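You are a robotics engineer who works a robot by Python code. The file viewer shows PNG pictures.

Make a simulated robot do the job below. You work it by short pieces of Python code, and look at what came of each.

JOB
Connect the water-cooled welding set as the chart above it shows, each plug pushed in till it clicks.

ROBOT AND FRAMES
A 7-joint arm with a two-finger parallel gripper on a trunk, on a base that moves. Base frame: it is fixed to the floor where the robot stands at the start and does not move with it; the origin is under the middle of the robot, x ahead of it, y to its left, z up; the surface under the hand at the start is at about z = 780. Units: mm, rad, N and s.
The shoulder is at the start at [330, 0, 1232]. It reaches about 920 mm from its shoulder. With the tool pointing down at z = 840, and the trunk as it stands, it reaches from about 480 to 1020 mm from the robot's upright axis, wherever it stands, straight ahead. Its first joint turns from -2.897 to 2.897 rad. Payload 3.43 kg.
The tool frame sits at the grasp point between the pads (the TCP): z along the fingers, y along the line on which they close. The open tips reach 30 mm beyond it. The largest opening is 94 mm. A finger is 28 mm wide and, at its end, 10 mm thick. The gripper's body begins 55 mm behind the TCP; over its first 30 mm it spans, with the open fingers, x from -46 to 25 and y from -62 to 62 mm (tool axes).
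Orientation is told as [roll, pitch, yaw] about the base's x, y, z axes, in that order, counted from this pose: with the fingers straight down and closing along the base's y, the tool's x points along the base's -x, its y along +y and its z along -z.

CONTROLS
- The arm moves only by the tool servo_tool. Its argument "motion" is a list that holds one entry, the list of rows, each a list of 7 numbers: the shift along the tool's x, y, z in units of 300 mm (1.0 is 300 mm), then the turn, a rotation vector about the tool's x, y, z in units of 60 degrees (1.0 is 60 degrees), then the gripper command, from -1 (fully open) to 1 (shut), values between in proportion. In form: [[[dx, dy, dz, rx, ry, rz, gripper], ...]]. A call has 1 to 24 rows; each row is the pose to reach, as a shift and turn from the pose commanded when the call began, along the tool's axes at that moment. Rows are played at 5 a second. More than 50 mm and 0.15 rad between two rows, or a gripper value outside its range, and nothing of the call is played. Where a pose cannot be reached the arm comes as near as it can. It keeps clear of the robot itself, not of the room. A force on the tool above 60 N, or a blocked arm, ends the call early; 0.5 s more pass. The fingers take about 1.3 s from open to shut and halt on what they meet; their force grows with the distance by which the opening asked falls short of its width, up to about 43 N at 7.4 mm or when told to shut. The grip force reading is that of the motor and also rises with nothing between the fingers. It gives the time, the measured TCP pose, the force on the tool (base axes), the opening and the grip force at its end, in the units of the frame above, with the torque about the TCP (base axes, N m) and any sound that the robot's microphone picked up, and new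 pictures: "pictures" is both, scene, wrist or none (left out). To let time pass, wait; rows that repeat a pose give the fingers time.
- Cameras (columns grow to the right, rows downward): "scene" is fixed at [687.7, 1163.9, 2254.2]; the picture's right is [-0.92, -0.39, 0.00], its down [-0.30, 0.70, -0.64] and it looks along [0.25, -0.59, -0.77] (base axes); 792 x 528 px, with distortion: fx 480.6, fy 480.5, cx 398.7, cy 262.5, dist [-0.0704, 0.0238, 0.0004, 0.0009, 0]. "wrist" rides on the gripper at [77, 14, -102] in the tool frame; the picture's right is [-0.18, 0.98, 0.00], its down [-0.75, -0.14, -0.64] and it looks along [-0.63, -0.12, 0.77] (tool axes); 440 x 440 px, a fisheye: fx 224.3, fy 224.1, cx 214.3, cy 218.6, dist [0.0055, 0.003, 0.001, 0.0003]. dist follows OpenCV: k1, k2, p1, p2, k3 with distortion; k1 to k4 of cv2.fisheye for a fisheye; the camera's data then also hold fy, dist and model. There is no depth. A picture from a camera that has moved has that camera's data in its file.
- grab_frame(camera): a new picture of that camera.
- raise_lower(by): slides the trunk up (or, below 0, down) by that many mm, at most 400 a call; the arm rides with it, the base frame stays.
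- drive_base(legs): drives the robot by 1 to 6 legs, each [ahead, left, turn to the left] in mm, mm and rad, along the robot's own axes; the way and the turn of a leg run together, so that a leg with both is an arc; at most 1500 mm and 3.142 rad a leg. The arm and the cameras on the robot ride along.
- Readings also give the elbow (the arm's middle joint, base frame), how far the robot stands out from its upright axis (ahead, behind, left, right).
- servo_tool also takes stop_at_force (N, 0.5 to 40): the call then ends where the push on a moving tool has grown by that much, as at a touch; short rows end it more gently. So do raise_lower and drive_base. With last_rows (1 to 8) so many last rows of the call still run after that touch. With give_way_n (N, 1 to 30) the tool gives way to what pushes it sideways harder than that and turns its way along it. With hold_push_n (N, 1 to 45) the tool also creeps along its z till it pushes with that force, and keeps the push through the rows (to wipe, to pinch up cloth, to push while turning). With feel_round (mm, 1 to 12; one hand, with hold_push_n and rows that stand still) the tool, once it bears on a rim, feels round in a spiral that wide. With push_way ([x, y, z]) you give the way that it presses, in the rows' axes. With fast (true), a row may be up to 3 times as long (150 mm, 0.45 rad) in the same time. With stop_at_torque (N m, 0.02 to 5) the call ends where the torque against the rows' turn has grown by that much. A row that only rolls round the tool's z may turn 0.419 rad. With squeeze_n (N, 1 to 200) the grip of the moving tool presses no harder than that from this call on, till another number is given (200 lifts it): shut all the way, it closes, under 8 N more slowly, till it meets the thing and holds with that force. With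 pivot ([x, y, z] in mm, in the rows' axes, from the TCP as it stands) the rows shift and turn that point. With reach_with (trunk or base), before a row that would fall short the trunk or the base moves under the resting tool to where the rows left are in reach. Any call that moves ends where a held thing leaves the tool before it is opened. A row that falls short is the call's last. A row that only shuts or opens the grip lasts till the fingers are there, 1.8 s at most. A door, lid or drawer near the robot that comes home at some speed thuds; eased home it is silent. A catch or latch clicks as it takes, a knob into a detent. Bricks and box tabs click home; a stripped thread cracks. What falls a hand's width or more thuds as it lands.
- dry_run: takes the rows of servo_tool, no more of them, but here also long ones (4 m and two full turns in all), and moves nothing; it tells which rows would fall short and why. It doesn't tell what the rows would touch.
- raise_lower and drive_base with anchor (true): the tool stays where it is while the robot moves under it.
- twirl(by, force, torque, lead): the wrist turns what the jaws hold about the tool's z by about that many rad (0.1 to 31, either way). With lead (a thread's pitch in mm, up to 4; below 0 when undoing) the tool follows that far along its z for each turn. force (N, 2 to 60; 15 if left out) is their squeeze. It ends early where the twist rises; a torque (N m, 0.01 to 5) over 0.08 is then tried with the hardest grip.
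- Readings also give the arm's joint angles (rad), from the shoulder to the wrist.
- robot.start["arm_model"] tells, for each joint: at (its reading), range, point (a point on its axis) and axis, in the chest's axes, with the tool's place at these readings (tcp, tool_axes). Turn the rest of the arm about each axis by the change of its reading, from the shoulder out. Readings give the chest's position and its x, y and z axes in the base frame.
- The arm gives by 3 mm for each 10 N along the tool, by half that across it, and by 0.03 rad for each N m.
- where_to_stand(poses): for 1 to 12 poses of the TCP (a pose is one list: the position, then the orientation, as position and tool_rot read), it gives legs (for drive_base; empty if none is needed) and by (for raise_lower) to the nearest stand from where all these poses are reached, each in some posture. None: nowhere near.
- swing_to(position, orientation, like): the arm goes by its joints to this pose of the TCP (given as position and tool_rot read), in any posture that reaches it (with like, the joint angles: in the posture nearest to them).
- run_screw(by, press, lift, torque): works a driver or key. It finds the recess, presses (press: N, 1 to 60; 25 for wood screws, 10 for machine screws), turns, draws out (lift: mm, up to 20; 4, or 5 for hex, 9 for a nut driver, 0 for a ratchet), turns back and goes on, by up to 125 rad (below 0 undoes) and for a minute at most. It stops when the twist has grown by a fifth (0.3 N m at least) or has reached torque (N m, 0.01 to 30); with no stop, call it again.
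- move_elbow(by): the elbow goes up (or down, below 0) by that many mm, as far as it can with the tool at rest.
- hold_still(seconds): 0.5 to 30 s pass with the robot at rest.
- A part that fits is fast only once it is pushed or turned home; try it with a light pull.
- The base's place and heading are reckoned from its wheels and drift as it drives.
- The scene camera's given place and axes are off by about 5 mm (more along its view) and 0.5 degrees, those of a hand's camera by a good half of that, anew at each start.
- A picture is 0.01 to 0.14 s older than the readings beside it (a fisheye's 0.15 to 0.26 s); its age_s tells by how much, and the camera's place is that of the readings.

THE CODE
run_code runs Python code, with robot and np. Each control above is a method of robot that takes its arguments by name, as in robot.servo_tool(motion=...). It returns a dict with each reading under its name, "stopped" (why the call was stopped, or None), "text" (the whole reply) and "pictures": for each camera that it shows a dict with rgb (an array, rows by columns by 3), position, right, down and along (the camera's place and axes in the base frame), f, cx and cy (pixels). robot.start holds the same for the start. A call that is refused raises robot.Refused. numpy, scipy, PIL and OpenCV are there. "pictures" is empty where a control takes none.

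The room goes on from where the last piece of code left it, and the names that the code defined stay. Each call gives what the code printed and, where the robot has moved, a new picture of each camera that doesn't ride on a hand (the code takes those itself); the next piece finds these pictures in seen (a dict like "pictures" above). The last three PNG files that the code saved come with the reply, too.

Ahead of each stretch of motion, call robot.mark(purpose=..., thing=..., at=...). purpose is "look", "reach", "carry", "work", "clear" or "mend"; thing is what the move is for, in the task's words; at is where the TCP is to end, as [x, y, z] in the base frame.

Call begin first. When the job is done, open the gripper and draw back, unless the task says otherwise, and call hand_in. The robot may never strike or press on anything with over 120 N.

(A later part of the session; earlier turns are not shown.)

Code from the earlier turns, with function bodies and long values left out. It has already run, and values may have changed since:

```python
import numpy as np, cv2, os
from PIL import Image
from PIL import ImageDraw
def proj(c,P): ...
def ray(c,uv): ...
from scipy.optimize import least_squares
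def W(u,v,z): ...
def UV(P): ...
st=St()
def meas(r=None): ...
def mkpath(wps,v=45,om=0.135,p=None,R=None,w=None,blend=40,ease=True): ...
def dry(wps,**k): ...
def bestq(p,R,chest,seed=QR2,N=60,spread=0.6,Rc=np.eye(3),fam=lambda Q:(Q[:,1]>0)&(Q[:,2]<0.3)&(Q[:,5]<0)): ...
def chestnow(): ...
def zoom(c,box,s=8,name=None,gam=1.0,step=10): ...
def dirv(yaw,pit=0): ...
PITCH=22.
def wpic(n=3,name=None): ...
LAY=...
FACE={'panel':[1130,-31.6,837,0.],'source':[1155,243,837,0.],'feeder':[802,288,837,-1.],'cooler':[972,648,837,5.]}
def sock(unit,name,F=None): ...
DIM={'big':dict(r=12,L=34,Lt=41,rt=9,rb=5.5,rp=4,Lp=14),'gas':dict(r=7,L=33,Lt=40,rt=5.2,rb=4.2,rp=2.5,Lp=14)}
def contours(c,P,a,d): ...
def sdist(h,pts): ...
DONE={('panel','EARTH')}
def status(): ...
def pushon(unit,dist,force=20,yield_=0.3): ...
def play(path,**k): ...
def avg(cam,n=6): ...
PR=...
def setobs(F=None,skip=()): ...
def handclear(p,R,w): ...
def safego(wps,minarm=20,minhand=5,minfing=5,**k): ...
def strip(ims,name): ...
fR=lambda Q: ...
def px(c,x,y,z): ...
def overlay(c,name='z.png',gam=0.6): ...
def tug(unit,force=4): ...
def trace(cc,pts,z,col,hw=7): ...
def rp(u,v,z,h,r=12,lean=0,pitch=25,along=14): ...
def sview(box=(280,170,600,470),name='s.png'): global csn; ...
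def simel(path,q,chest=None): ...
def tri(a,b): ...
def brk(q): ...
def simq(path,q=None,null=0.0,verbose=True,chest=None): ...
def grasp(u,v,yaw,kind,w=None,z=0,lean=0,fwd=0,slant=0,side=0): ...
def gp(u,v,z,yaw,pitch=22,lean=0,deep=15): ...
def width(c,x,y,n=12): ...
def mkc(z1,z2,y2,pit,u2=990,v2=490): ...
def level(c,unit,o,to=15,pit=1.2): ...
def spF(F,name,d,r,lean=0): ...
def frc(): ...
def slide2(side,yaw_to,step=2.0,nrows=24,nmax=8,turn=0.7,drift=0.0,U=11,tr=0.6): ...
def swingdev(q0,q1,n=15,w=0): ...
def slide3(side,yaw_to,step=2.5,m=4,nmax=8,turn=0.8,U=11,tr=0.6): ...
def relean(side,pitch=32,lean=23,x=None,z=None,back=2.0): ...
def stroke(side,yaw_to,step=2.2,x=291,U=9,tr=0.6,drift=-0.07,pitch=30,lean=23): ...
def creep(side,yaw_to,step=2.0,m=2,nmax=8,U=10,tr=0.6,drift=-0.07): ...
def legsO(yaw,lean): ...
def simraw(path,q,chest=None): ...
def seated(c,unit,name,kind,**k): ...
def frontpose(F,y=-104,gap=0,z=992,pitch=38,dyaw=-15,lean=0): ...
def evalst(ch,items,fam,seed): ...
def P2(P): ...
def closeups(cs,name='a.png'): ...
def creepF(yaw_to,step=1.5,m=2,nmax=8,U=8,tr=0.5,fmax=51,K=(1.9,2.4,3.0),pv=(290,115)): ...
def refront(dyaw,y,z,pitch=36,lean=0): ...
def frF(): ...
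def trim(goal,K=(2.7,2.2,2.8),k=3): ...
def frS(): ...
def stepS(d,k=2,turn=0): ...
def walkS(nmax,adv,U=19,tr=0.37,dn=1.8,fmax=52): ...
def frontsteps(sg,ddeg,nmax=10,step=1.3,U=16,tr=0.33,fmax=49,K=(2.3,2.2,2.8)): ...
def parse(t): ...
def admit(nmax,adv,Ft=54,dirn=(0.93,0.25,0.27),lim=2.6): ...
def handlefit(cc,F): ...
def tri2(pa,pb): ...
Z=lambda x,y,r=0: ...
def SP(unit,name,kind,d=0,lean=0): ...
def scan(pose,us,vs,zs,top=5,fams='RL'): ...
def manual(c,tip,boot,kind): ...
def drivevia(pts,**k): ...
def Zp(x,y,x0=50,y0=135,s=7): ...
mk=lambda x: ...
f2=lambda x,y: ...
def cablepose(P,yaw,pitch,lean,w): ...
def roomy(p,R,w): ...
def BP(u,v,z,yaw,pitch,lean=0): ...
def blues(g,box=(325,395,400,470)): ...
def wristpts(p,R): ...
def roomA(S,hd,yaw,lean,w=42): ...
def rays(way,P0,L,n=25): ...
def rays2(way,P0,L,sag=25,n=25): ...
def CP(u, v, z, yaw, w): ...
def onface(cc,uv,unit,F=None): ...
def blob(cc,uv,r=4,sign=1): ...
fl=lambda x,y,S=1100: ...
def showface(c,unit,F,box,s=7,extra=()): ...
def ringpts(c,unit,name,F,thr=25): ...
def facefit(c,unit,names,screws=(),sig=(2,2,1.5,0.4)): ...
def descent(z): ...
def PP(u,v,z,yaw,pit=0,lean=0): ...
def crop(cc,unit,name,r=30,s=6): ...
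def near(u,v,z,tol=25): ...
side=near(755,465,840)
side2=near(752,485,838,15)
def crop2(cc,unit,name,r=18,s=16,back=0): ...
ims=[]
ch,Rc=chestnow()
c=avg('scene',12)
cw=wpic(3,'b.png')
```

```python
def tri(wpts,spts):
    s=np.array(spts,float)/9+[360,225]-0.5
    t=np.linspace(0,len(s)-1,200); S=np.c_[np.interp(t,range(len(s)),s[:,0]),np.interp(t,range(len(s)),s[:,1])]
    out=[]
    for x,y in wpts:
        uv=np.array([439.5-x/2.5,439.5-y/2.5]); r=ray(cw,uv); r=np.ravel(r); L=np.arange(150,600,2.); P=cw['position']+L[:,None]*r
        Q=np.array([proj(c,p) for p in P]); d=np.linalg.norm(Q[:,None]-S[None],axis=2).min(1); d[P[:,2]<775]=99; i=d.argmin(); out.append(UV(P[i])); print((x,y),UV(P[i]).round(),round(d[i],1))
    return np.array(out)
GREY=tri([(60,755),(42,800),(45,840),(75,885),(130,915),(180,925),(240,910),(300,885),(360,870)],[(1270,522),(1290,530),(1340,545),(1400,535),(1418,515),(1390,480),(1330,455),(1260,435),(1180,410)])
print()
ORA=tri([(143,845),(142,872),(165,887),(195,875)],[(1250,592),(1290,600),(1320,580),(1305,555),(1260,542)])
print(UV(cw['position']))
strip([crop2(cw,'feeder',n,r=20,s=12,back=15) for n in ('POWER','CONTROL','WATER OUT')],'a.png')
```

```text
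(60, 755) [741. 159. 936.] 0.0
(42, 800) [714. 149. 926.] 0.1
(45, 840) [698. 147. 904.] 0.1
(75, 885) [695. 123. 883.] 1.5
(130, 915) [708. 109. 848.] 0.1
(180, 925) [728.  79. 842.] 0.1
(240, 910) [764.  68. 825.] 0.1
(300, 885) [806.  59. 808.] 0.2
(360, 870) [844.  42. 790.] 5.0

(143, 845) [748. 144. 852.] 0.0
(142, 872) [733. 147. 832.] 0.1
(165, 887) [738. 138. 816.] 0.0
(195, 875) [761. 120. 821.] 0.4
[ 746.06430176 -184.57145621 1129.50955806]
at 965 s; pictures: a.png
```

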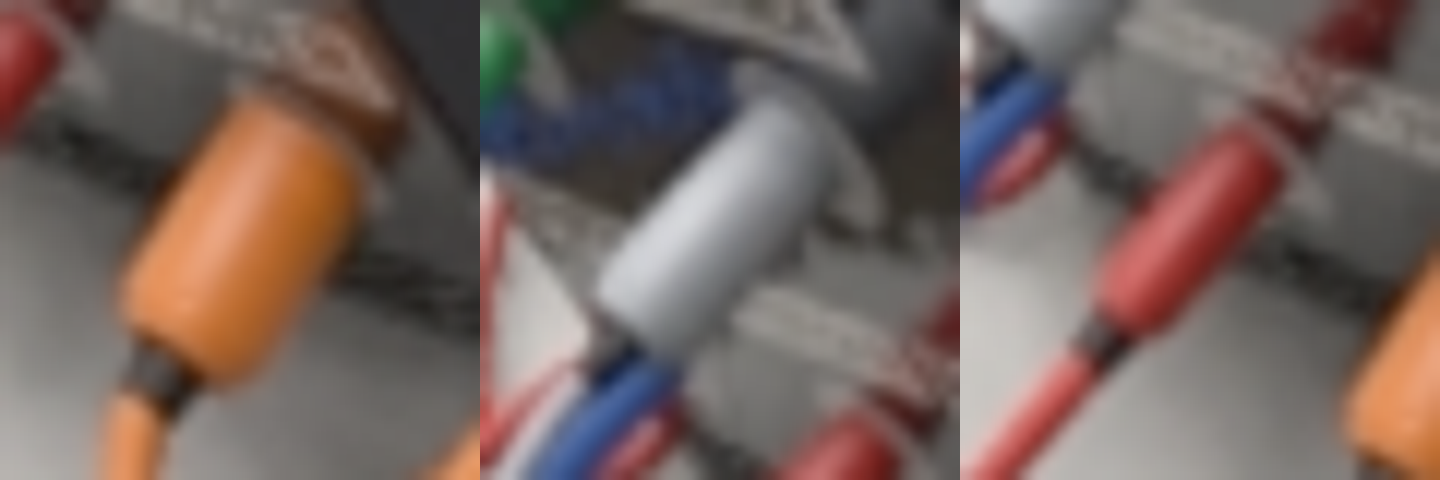

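```python
def dens(P,n=80):
    t=np.linspace(0,len(P)-1,n); return np.stack([np.interp(t,range(len(P)),P[:,k]) for k in range(3)],1)
GL=np.array([W(*x) for x in dens(GREY)]); OL=np.array([W(*x) for x in dens(np.r_[ORA,[[800,108,828],[860,115,835]]])])
def tooldist(L,p,R,w):
    X=(L-p)@R
    def bd(lo,hi):
        d=np.maximum(np.array(lo)-X,X-np.array(hi)); return (np.linalg.norm(np.maximum(d,0),axis=1)+np.minimum(d.max(1),0)).min()
    return dict(body=round(bd([-46,-62,-85],[25,62,-55])),up=round(bd([-40,-80,-140],[35,80,-85])),cam=round(bd([35,-10,-130],[100,40,-90])),f=round(min(bd([-14,w/2,-55],[14,w/2+14,30]),bd([-14,-w/2-14,-55],[14,-w/2,30]))))
for lean in (35,40,45,50,55,60,65):
    p,R=SP('feeder','POWER','or',2,lean)
    print(lean,[tooldist(GL,p-R[:,2]*b,R,40) for b in (0,25)],tooldist(OL,p,R,40),handclear(p,R,40)['body'])
p,R=SP('feeder','POWER','or',2,50)
pre=p-R[:,2]*95
print(UV(pre))
q=simq(mkpath([(pre-R[:,2]*60,R,40),(pre,R,40),(p,R,40)]))
dry([(pre-R[:,2]*60,R,40),(pre,R,40),(p,R,40)]);
```

```text
35 [{'body': -10, 'up': 18, 'cam': 25, 'f': 17}, {'body': 13, 'up': 43, 'cam': 49, 'f': 14}] {'body': 48, 'up': 78, 'cam': 85, 'f': 12} (6, 'pCONTROL')
40 [{'body': -6, 'up': 22, 'cam': 30, 'f': 22}, {'body': 17, 'up': 47, 'cam': 54, 'f': 21}] {'body': 48, 'up': 78, 'cam': 84, 'f': 12} (11, 'feeder')
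45 [{'body': -2, 'up': 26, 'cam': 36, 'f': 27}, {'body': 22, 'up': 51, 'cam': 59, 'f': 27}] {'body': 46, 'up': 76, 'cam': 84, 'f': 10} (11, 'feeder')
50 [{'body': 2, 'up': 28, 'cam': 39, 'f': 26}, {'body': 25, 'up': 53, 'cam': 64, 'f': 26}] {'body': 42, 'up': 72, 'cam': 83, 'f': 8} (11, 'feeder')
55 [{'body': -3, 'up': 25, 'cam': 40, 'f': 21}, {'body': 21, 'up': 50, 'cam': 63, 'f': 20}] {'body': 38, 'up': 68, 'cam': 83, 'f': 6} (11, 'feeder')
60 [{'body': -7, 'up': 21, 'cam': 37, 'f': 17}, {'body': 17, 'up': 46, 'cam': 58, 'f': 15}] {'body': 34, 'up': 64, 'cam': 83, 'f': 4} (12, 'feeder')
65 [{'body': -11, 'up': 19, 'cam': 31, 'f': 14}, {'body': 14, 'up': 44, 'cam': 53, 'f': 9}] {'body': 30, 'up': 60, 'cam': 83, 'f': 1} (15, 'feeder')
[750.15365312  77.20384089 910.385736  ]
12 rows; end q [ 0.25  0.44 -1.59  1.39  0.39 -0.47  1.32] elb [ 594. -309. 1061.] arm (116, 'feeder', 'wristax', 11) hand (11, 'feeder', 'body', 11) fing (8, 'feeder', 11) margin (0.31, 'j4', 0) err 0.0
every row is in reach
at 965 s; pictures: scene
```

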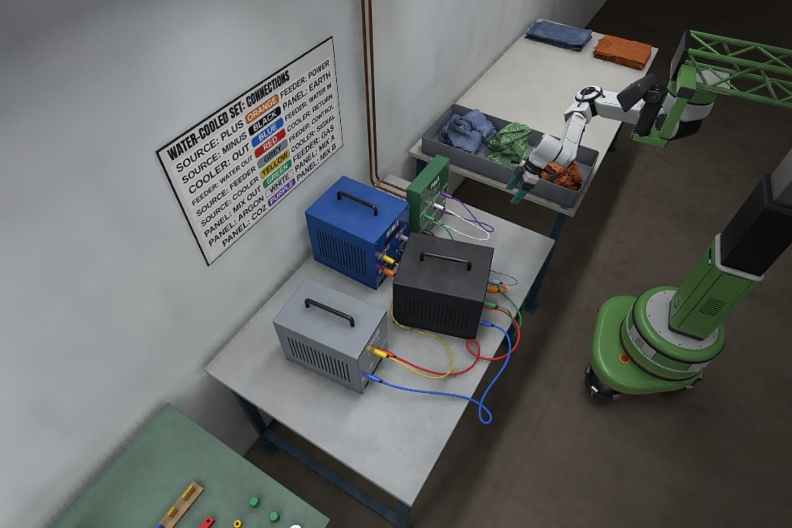

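```python
p,R=SP('feeder','POWER','or',2,50); pre=p-R[:,2]*70
robot.mark(purpose='mend',thing='orange plug in FEEDER: POWER (stands out a little)',at=[float(x) for x in p])
safego([(pre-R[:,2]*70,R,44),(pre,R,44)],v=40)
c1=wpic(4,'b.png'); status()
strip([crop2(c1,'feeder',n,r=30,s=10,back=15) for n in ('POWER','CONTROL','WATER OUT')],'a.png')
```

```text
10 rows; end q [ 0.66  0.44 -1.9   1.7   0.38 -0.61  1.3 ] elb [ 580. -372. 1057.] arm (171, 'feeder', 'wristax', 9) hand (51, 'feeder', 'body', 9) fing (35, 'feeder', 9) margin (0.31, 'j4', 0) err 0.0
t968.4 S [775.  124.9 879.7] F [-0.6 -0.1  0.2] M [0.02 0.02 0.02] w 43.9 0.0 q [ 0.68  0.44 -1.91  1.7   0.39 -0.62  1.3 ] elb [ 578. -371. 1058.] sh [ 435. -326. 1397.] clr (172, 'wristax', 'feeder') |  ['stops so far: 9, the hardest at 82 N']
t968.4 S [775.  124.9 879.7] F [-0.6 -0.1  0.2] M [0.02 0.02 0.02] w 43.9 0.0 q [ 0.68  0.44 -1.91  1.7   0.39 -0.62  1.3 ] elb [ 578. -371. 1058.] sh [ 435. -326. 1397.] clr (172, 'wristax', 'feeder') |  ['stops so far: 9, the hardest at 82 N']
at 968 s; pictures: scene, b.png, a.png
```

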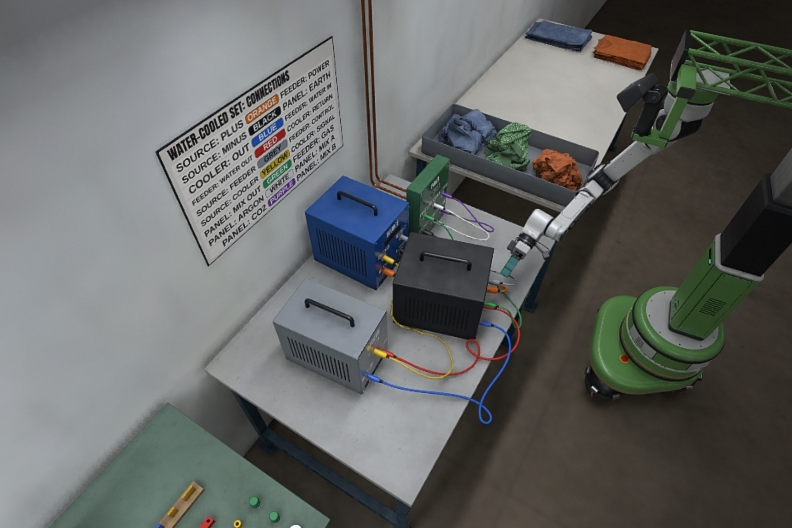

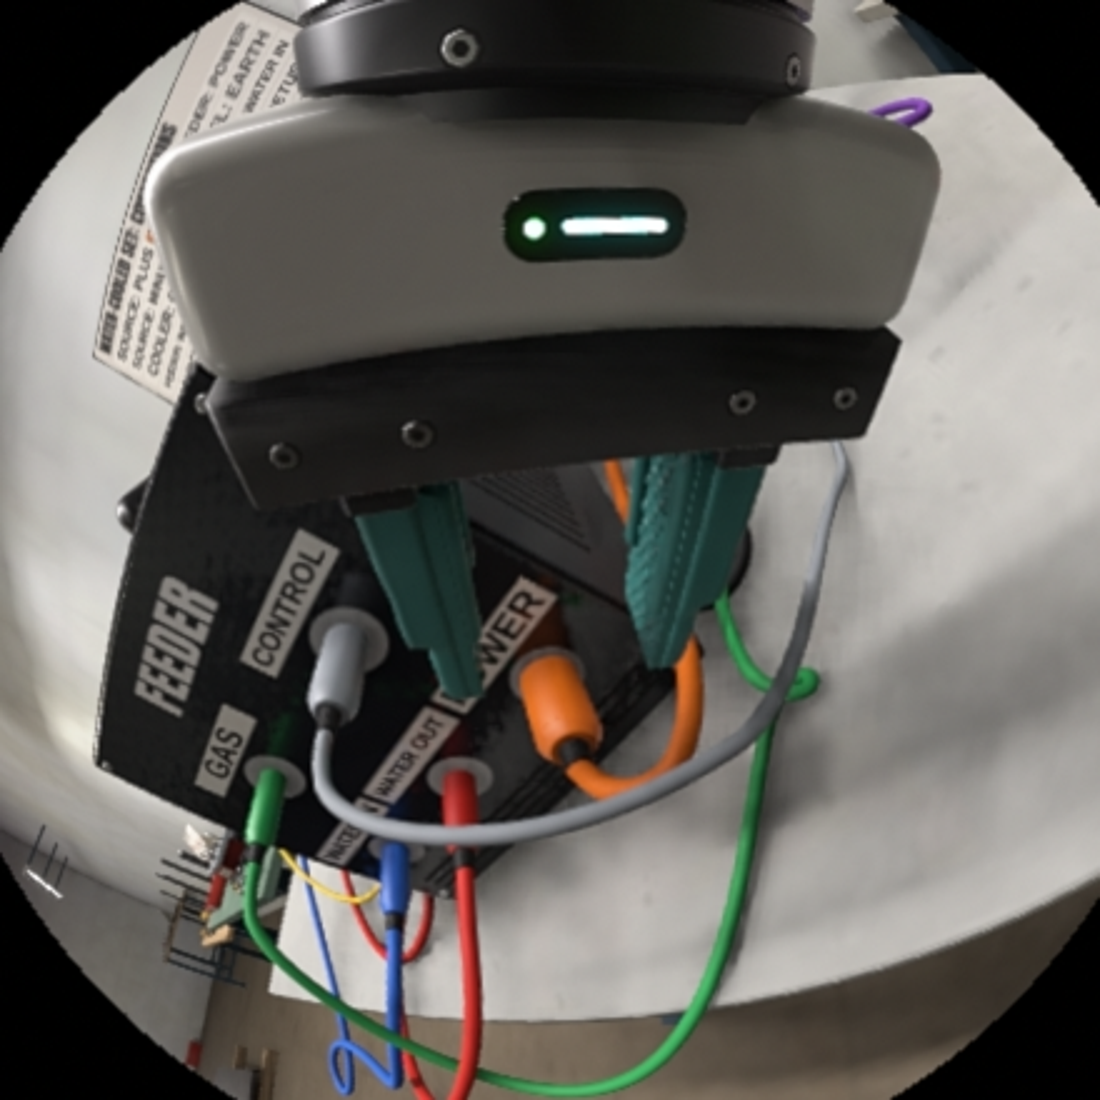

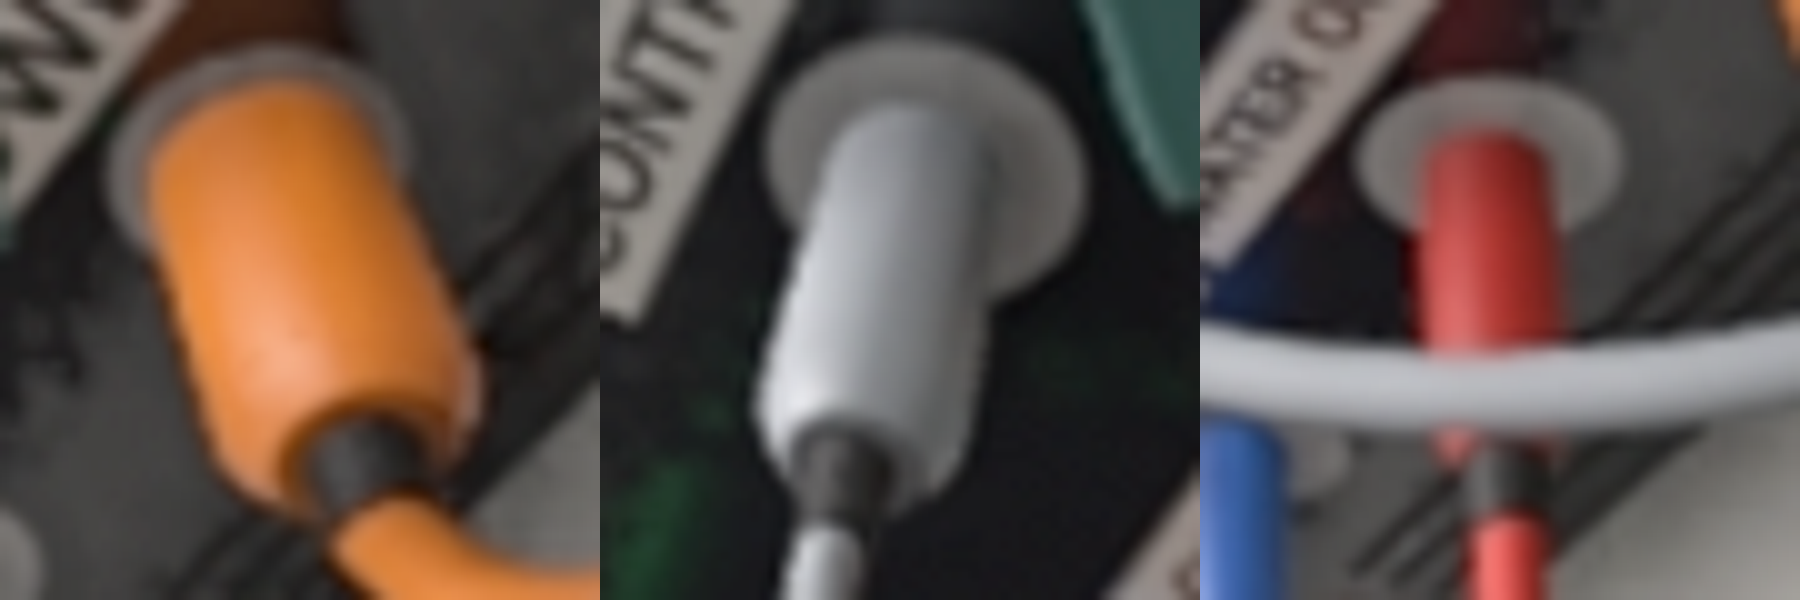

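```python
F=facefit(c1,'feeder',['POWER','CONTROL','WATER OUT','GAS']); FACE['feeder']=list(F)
ims=[]
for n,k in (('POWER','or'),('CONTROL','sig'),('WATER OUT','water'),('GAS','gas')):
    x,im=seated(c1,'feeder',n,k,show=None,s=8); ims.append(im)
strip(ims,'a.png')
showface(c1,'feeder',F,(190,80,360,230),s=7).save('b.png')
```

```text
face [777.3 251.5 839.7  16.2] {'POWER': 0, 'CONTROL': 40, 'WATER OUT': 33, 'GAS': 38} chi 49.0
POWER depth,left,up,yaw,pitch [-3.4 -5.   6.8 -1.   7.9] rms 1.38
CONTROL depth,left,up,yaw,pitch [-6.7 -3.5  1.2  3.1 -1.1] rms 0.84
WATER OUT depth,left,up,yaw,pitch [-0.5  0.2  0.6 -1.2  0.6] rms 0.55
GAS depth,left,up,yaw,pitch [-1.5 -1.   0.5  0.3  0.6] rms 0.68
at 968 s; pictures: a.png, b.png
```

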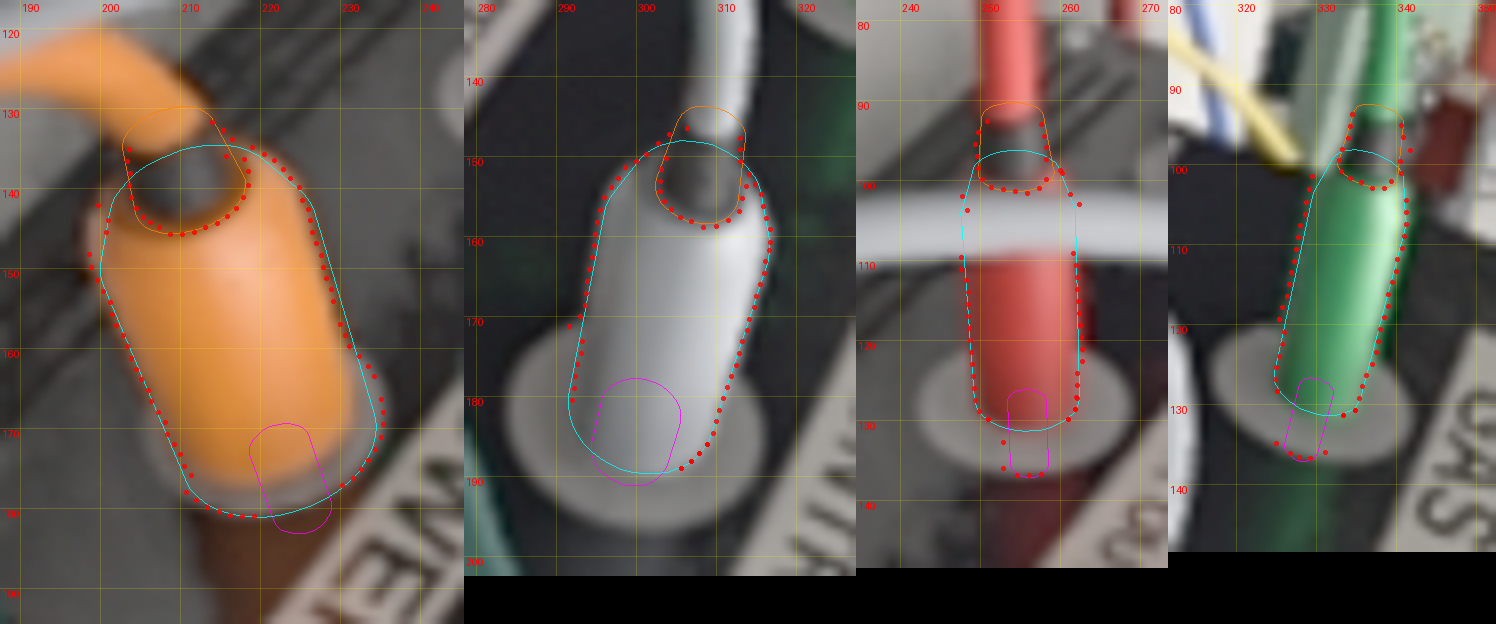

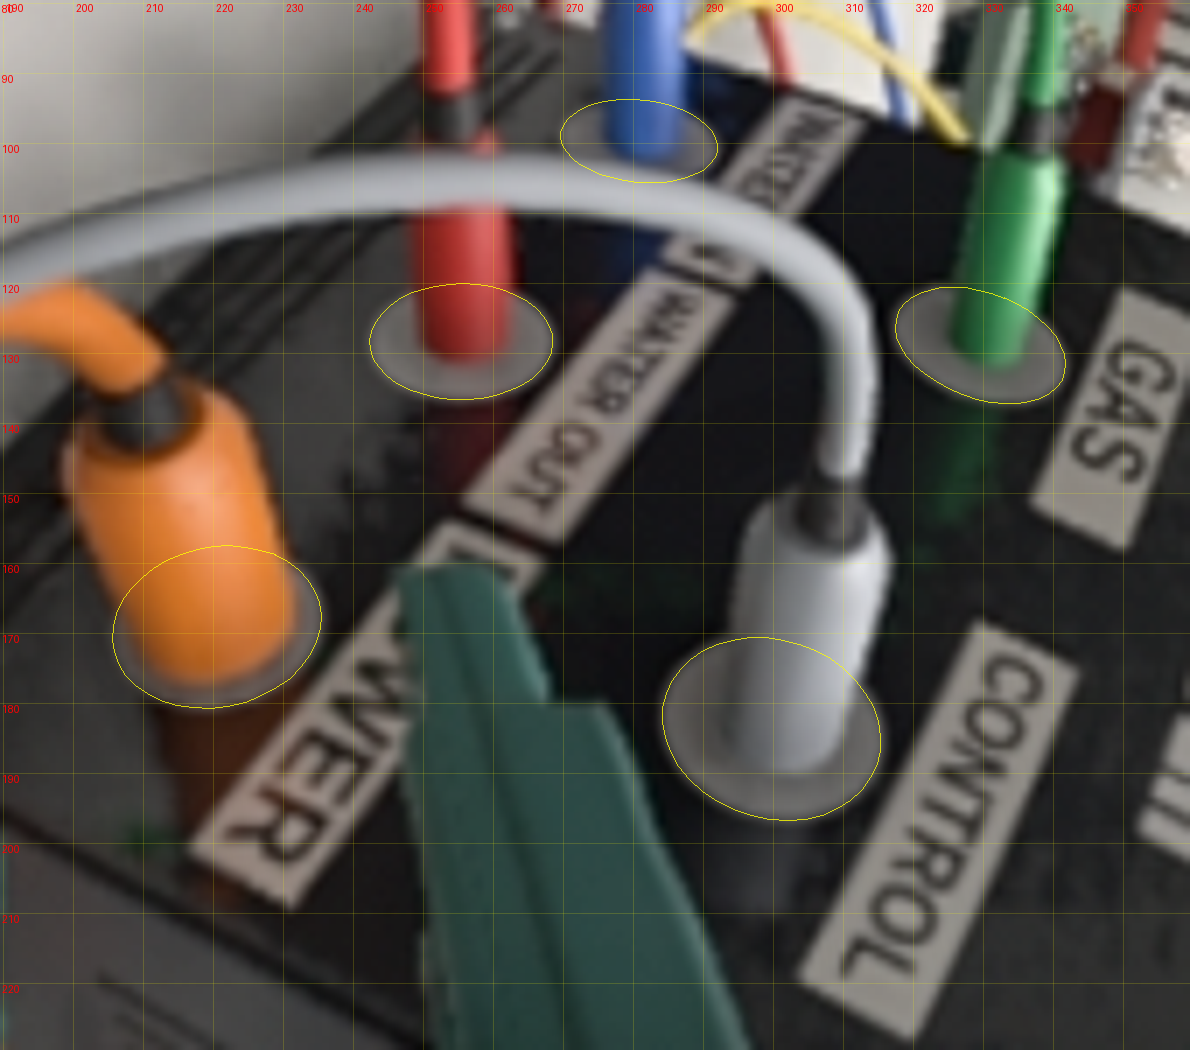

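```python
from scipy import ndimage as ndi
from skimage import measure as _m
```

```text
Traceback (most recent call last):
  File "code422", line 2, in <module>
    from skimage import measure as _m
ModuleNotFoundError: No module named 'skimage'
at 968 s; pictures: none, as the robot has not moved
```

```python
def outline(cc,box,th=0.33):
    x0,y0,x1,y1=box; im=cc['rgb'][y0:y1,x0:x1].astype(float); im=cv2.resize(im,None,fx=8,fy=8,interpolation=cv2.INTER_CUBIC)
    s=im[...,0]-im[...,2]; m=(s>55).astype(np.uint8); cs,_=cv2.findContours(m,cv2.RETR_EXTERNAL,cv2.CHAIN_APPROX_NONE); k=max(cs,key=len)[:,0]
    return (k+.5)/8-.5+[x0,y0]
O=outline(c1,(190,133,240,185)); O=O[(O[:,1]>139)][::6]
s=W(*sock('feeder','POWER')); y=FACE['feeder'][3]; a=dirv(y); b=dirv(y+90)
mk=lambda x:(s+a*x[0]+b*x[1]+[0,0,x[2]],dirv(y+x[3],x[4]),dict(DIM['or'],r=12.8+x[5]))
box=(190,120,245,190); im=zoom(c1,box,14,gam=0.7); d=ImageDraw.Draw(im,'RGBA')
for e in O: q=(e-box[:2]+.5)*14; d.ellipse([q[0]-2,q[1]-2,q[0]+2,q[1]+2],fill=(255,0,0))
for h in contours(c1,*mk(np.zeros(6)))[1:]: d.line([tuple(q) for q in (np.r_[h,h[:1]]-box[:2]+.5)*14],fill=(0,255,255))
f=lambda x:np.r_[sdist(contours(c1,*mk(x))[1],O)/0.5,x/[3,.5,.5,6,6,0.5]]
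sol=least_squares(f,np.zeros(6)+1e-3,diff_step=None,x_scale=1,loss='soft_l1',jac=lambda x:np.stack([(f(x+np.eye(6)[i]*.1)-f(x))/.1 for i in range(6)],1)); print(sol.x.round(1))
for h in contours(c1,*mk(sol.x))[1:]: d.line([tuple(q) for q in (np.r_[h,h[:1]]-box[:2]+.5)*14],fill=(0,255,0))
im.save('a.png')
```

```text
[-3.   0.6 -0.3 14.6 -9.9 -0. ]
at 968 s; pictures: a.png
```

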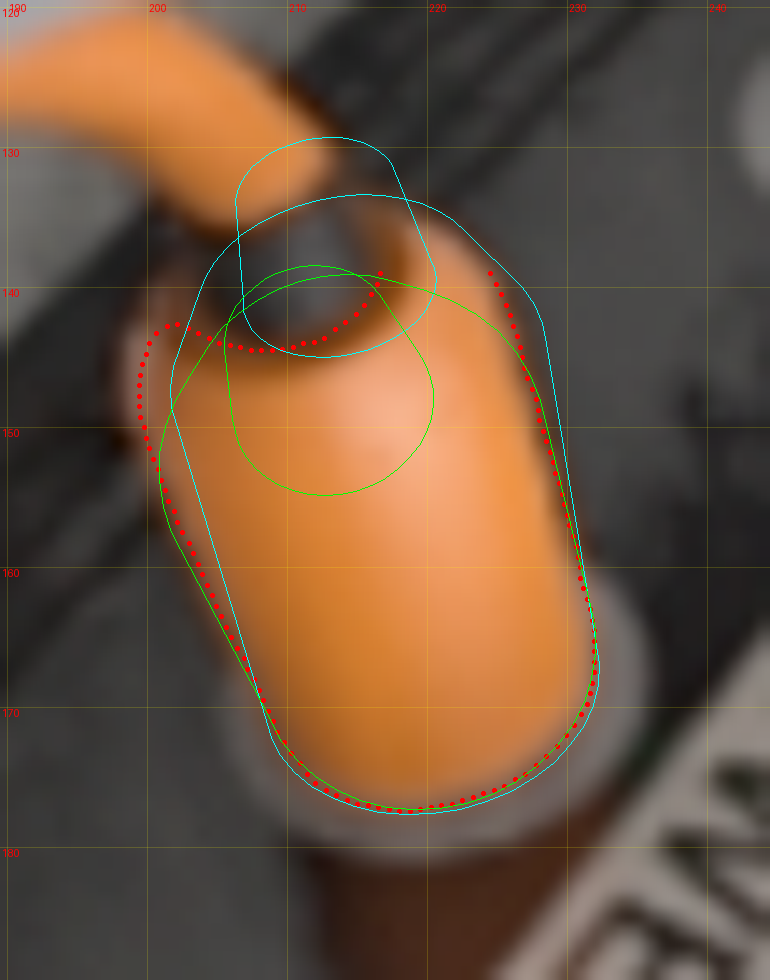

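```python
p,R=SP('feeder','POWER','or',2,50)
p=p+R[:,1]*(1.2 if R[2,1]<0 else -1.2)
setobs(skip=[('feeder','POWER')])
st.rad=12.8; st.kind='or'
robot.mark(purpose='mend',thing='orange plug in FEEDER: POWER, grip it to press it home',at=[float(x) for x in p])
safego([(p-R[:,2]*35,R,42),(p,R,40)],v=25,stop_at_force=8)
c2=wpic(3,'b.png')
x,im=seated(c2,'feeder','POWER','or',wins=(1.5,1.2),show='a.png')
```

```text
4 rows; end q [ 0.23  0.46 -1.59  1.37  0.4  -0.45  1.34] elb [ 600. -306. 1064.] arm (117, 'feeder', 'wristax', 3) hand (11, 'feeder', 'body', 3) fing (8, 'feeder', 3) margin (0.73, 'j3', 0) err 0.0
t972.4 S [794.7 177.3 838.7] F [ 0.2  0.8 -0.7] M [-0.01  0.04  0.03] w 39.9 0.1 q [ 0.24  0.46 -1.6   1.38  0.41 -0.46  1.34] elb [ 601. -308. 1063.] sh [ 435. -326. 1397.] clr (118, 'wristax', 'feeder') |  ['stops so far: 9, the hardest at 82 N']
POWER depth,left,up,yaw,pitch [-0.5  1.  -0.6  1.4  0.3] rms 0.61
at 972 s; pictures: scene, b.png, a.png
```

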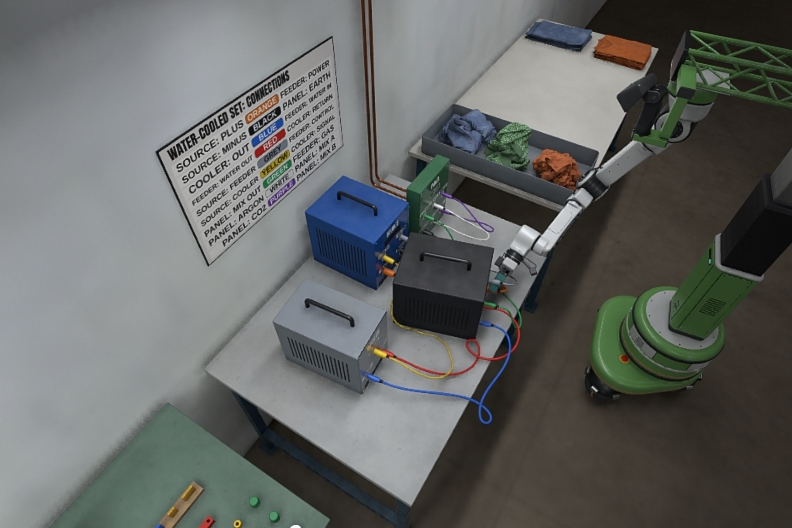

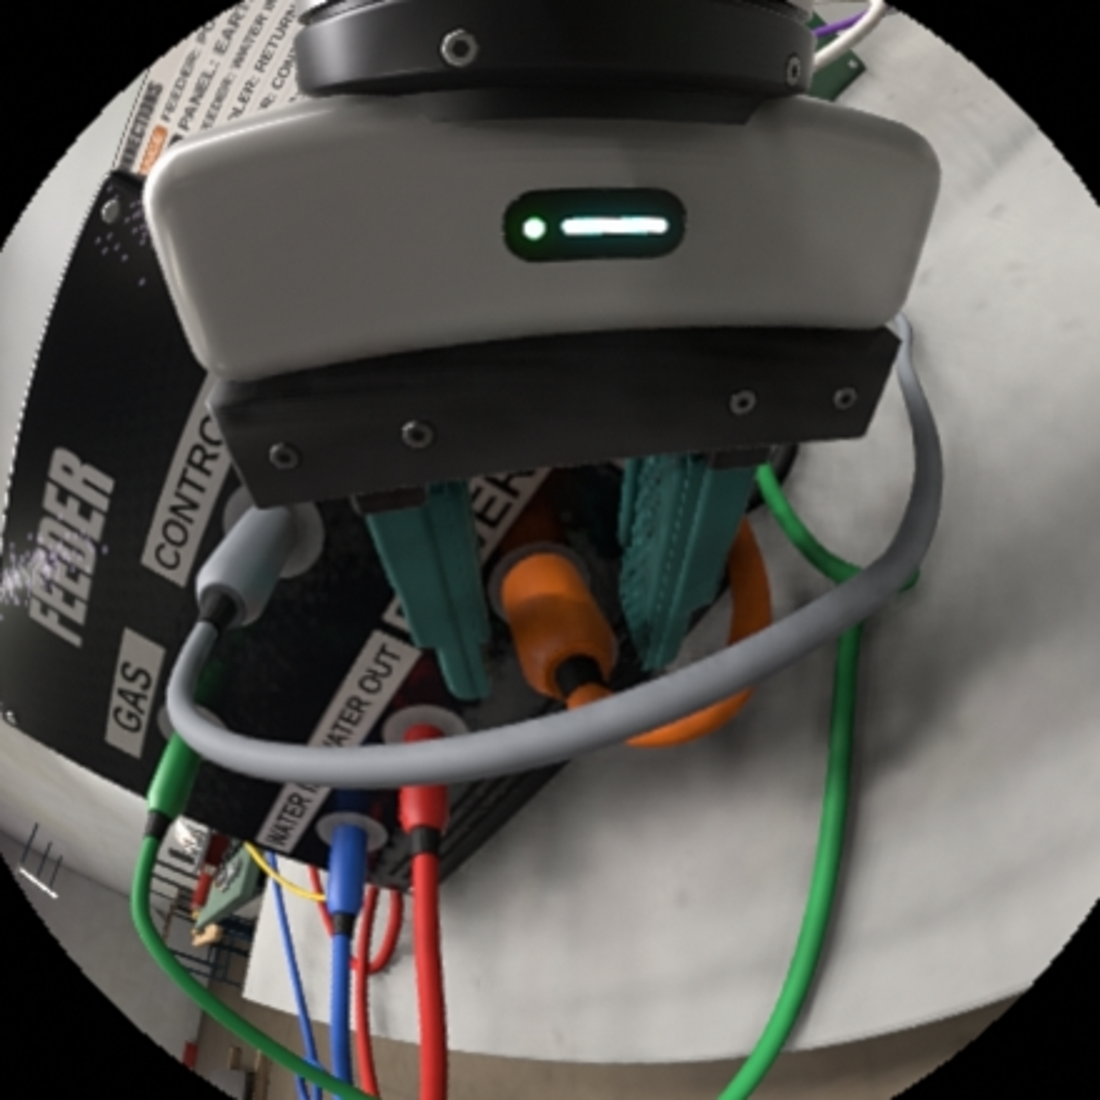

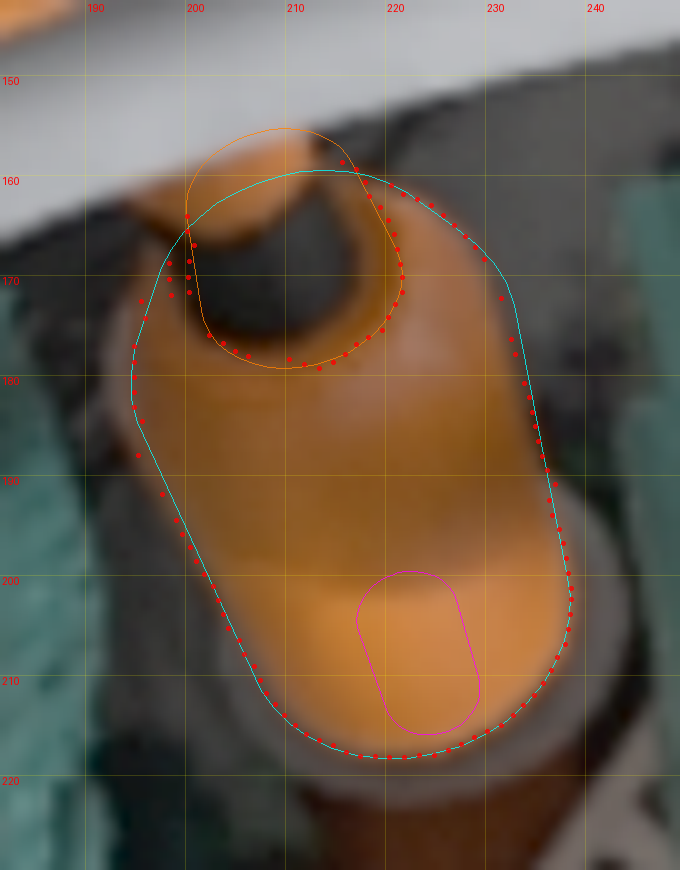

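```python
s=W(*sock('feeder','POWER')); y=FACE['feeder'][3]; a=dirv(y); b=dirv(y+90)
C=s+a*(x[0]-18)+b*x[1]+[0,0,x[2]]
off=(C-c2['tp2'])@c2['tR2']; print('plug centre in tool',off.round(1))
dy=float(np.clip(off[1]+0.3*np.sign(-st.R[2,1]),-2,2))
robot.mark(purpose='work',thing='press the orange plug home in FEEDER: POWER',at=[float(v) for v in st.p+a*2])
play([(st.p+st.R[:,1]*dy,st.R,0),(st.p+st.R[:,1]*dy,st.R,0),(st.p+st.R[:,1]*dy,st.R,0)],squeeze_n=200)
st.held=st.r['grip_width']; print(st.r['text'])
p0=meas()[0]
```

```text
plug centre in tool [-6.4  0.9 27.7]
t973.8 S [794.8 178.3 840.7] F [-0.   0.2  3.1] M [ 0.09 -0.2   0.22] w 23.5 42.9 q [ 0.24  0.45 -1.6   1.38  0.4  -0.45  1.33] elb [ 596. -304. 1062.] sh [ 435. -326. 1397.] clr (119, 'wristax', 'feeder') |  ['mean force: [-0.65, -0.24, 3.01]', 'stops so far: 9, the hardest at 82 N']
time_s: 973.8
position: [783.9, 65.8, 854.3]
tool_rot: [0.917, -0.252, -0.117]
contact_force: [0.0, 0.2, 3.1]
mean force: [-0.65, -0.24, 3.01]
ft_torque: [0.07, -0.21, 0.22]
grip_width: 23.5
finger_force: 42.9
joint angles: [0.241, 0.45, -1.595, 1.384, 0.396, -0.452, 1.333]
elbow: [566.9, -373.6, 1061.8]
joints allow a turn about the tool's z of: [2.094, -6.283]
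trunk travel left (down, up): [-593.0, 17.0]
robot x, y, heading: [74.2, -389.6, 0.029]
stands out: [751.0, 450.0, 474.0, 298.0]
chest position: [403.9, -380.1, 1397.2]
chest axes: [[0.9996, 0.0277, -0.0001], [-0.0277, 0.9996, 0.0], [0.0001, 0.0, 1.0]]
stops so far: 9, the hardest at 82 N
at 974 s; pictures: scene
```

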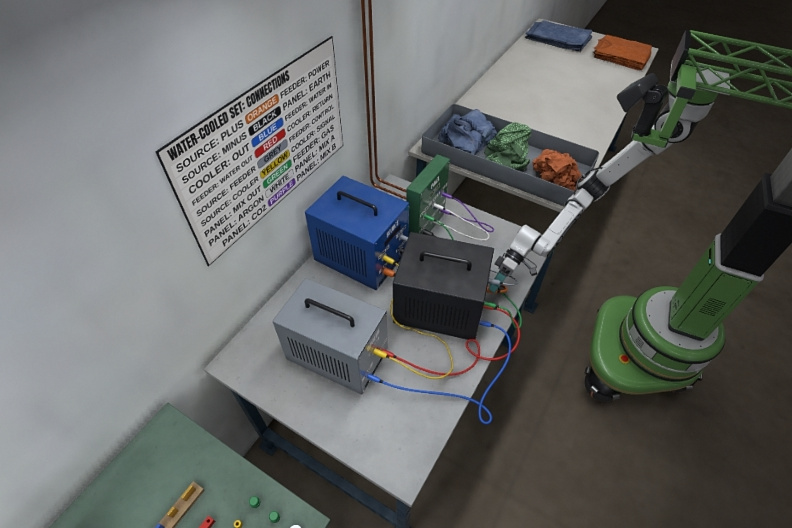

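```python
r=pushon('feeder',9,force=17)
print([l for l in r['text'].split('\n') if 'sound' in l or 'stop' in l or 'heard' in l])
print('moved',((meas()[0]-p0)@a).round(1),'force',np.dot(r['contact_force'],a).round(1))
c3=wpic(3)
strip([crop2(cc,'feeder','POWER',r=40,s=9,back=15) for cc in (c2,c3)],'a.png')
```

```text
t975.1 S [794.4 178.6 841.4] F [-12.1 -10.1   4.1] M [ 0.01 -0.12  0.14] w 23.5 43.0 q [ 0.23  0.46 -1.59  1.38  0.41 -0.46  1.34] elb [ 602. -307. 1065.] sh [ 434. -327. 1397.] clr (116, 'wristax', 'feeder') |  ['stops so far: 9, the hardest at 82 N']
no snap
['stops so far: 9, the hardest at 82 N']
moved -0.1 force -14.4
at 975 s; pictures: scene, a.png
```

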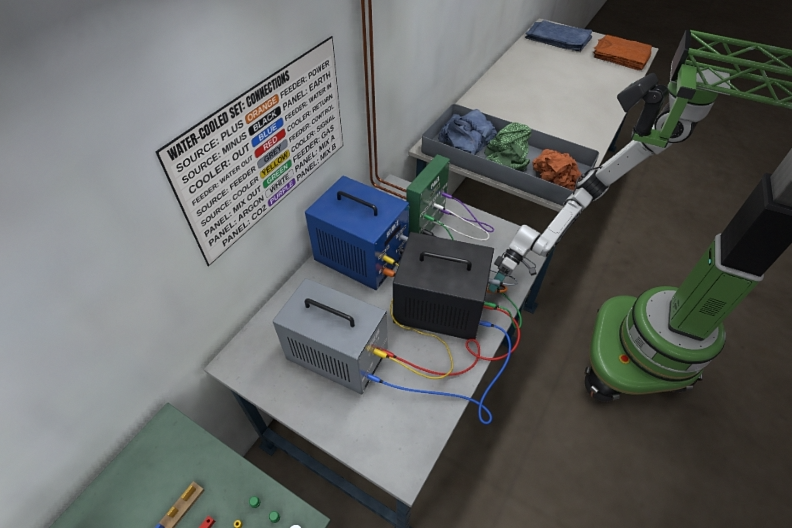

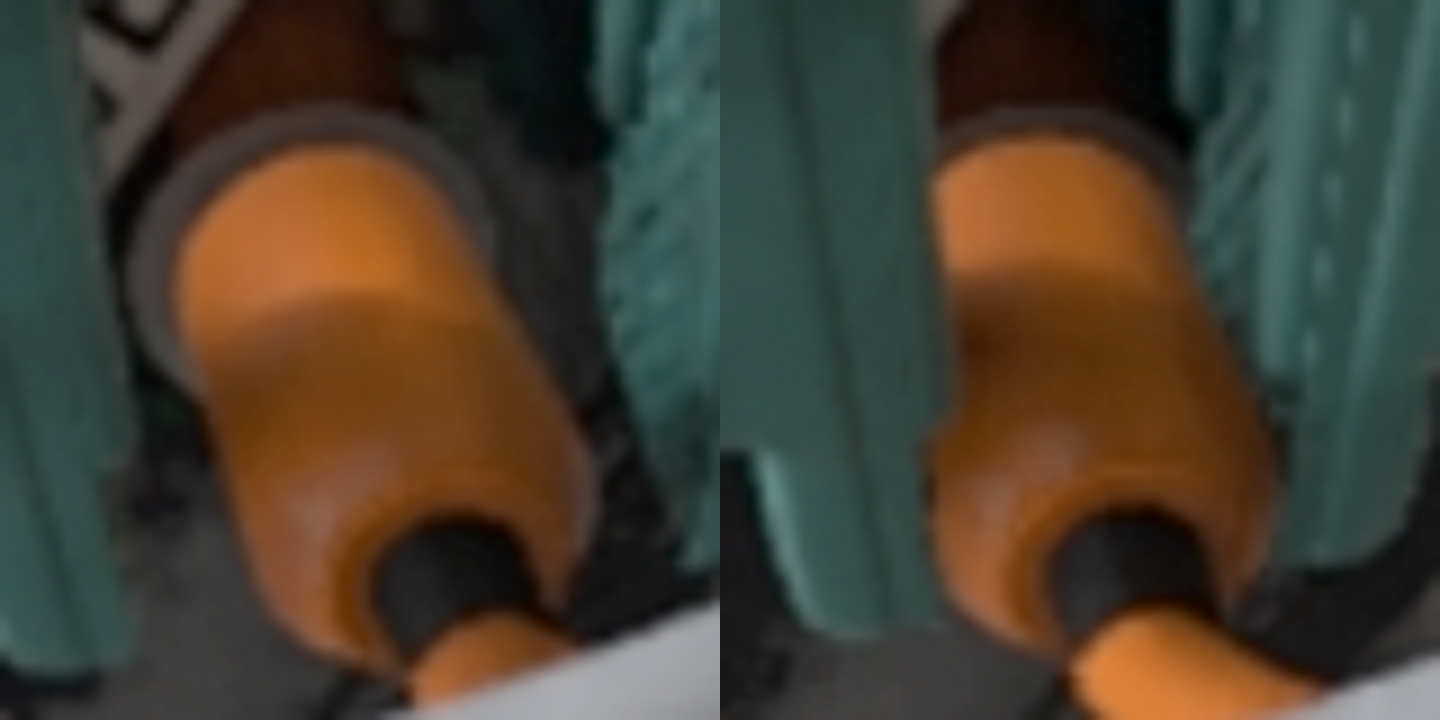

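```python
r=play([(st.p+a*d,st.R,0) for d in (1.5,3,4,4)],stop_at_force=8)
print('snap' in r['text'],'moved',((meas()[0]-p0)@a).round(1),'force',np.dot(r['contact_force'],a).round(1), 'cmd ahead',((st.p-p0)@a).round(1))
c4=wpic(3)
strip([crop2(cc,'feeder','POWER',r=40,s=8,back=15) for cc in (c2,c3,c4)],'a.png')
```

```text
t976.5 S [794.5 178.8 841.4] F [-1.7 -1.9  0.4] M [ 0.04 -0.17  0.13] w 23.3 42.3 q [ 0.23  0.46 -1.59  1.38  0.42 -0.46  1.32] elb [ 605. -309. 1063.] sh [ 436. -327. 1398.] clr (117, 'wristax', 'feeder') | stopped in row 4: the force on the tool changed by as much as was asked; th ['stops so far: 9, the hardest at 82 N']
False moved 0.1 force -2.2 cmd ahead 0.1
at 976 s; pictures: scene, a.png
```

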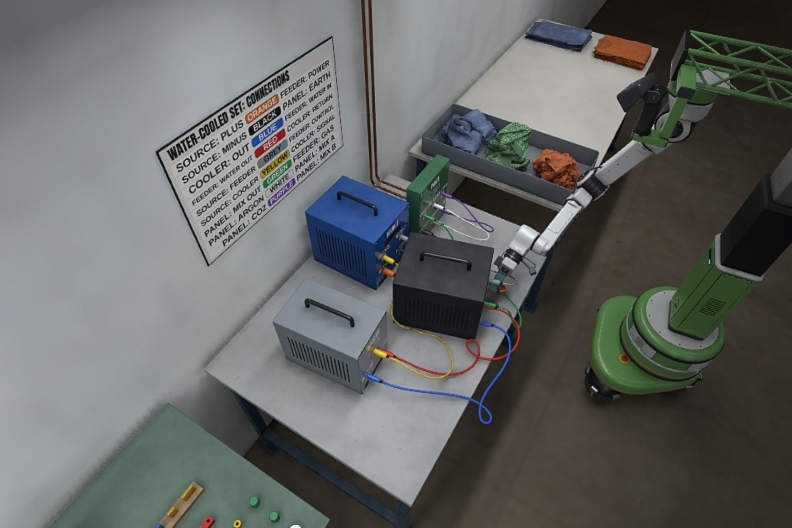

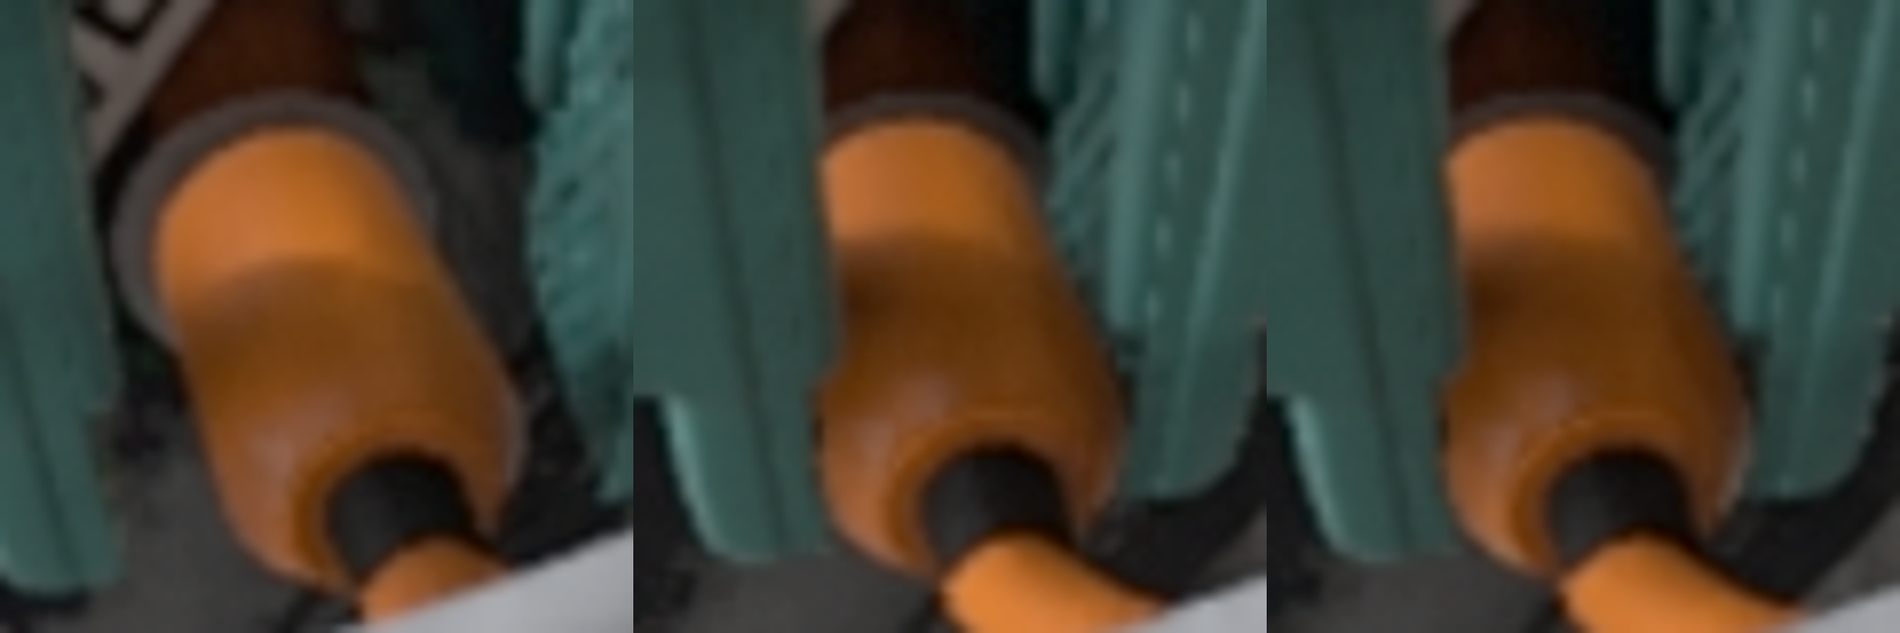

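```python
robot.mark(purpose='work',thing='light pull on the orange plug in FEEDER: POWER',at=[float(v) for v in st.p-a*2])
f=tug('feeder',7)
print('from grip',((meas()[0]-p0)@a).round(1), 'snap' in st.r['text'])
c5=wpic(3)
strip([crop2(cc,'feeder','POWER',r=40,s=8,back=15) for cc in (c2,c4,c5)],'a.png')
```

```text
t977.3 S [794.4 178.7 841.3] F [6.  3.4 0.5] M [ 0.09 -0.25  0.15] w 23.3 43.0 q [ 0.23  0.46 -1.59  1.38  0.41 -0.45  1.32] elb [ 602. -309. 1064.] sh [ 436. -327. 1398.] clr (118, 'wristax', 'feeder') |  ['mean force: [5.92, 2.31, 2.19]', 'stops so far: 9, the hardest at 82 N']
   pull 6.2 N, hand moved 0.2
from grip -0.1 False
at 977 s; pictures: scene, a.png
```

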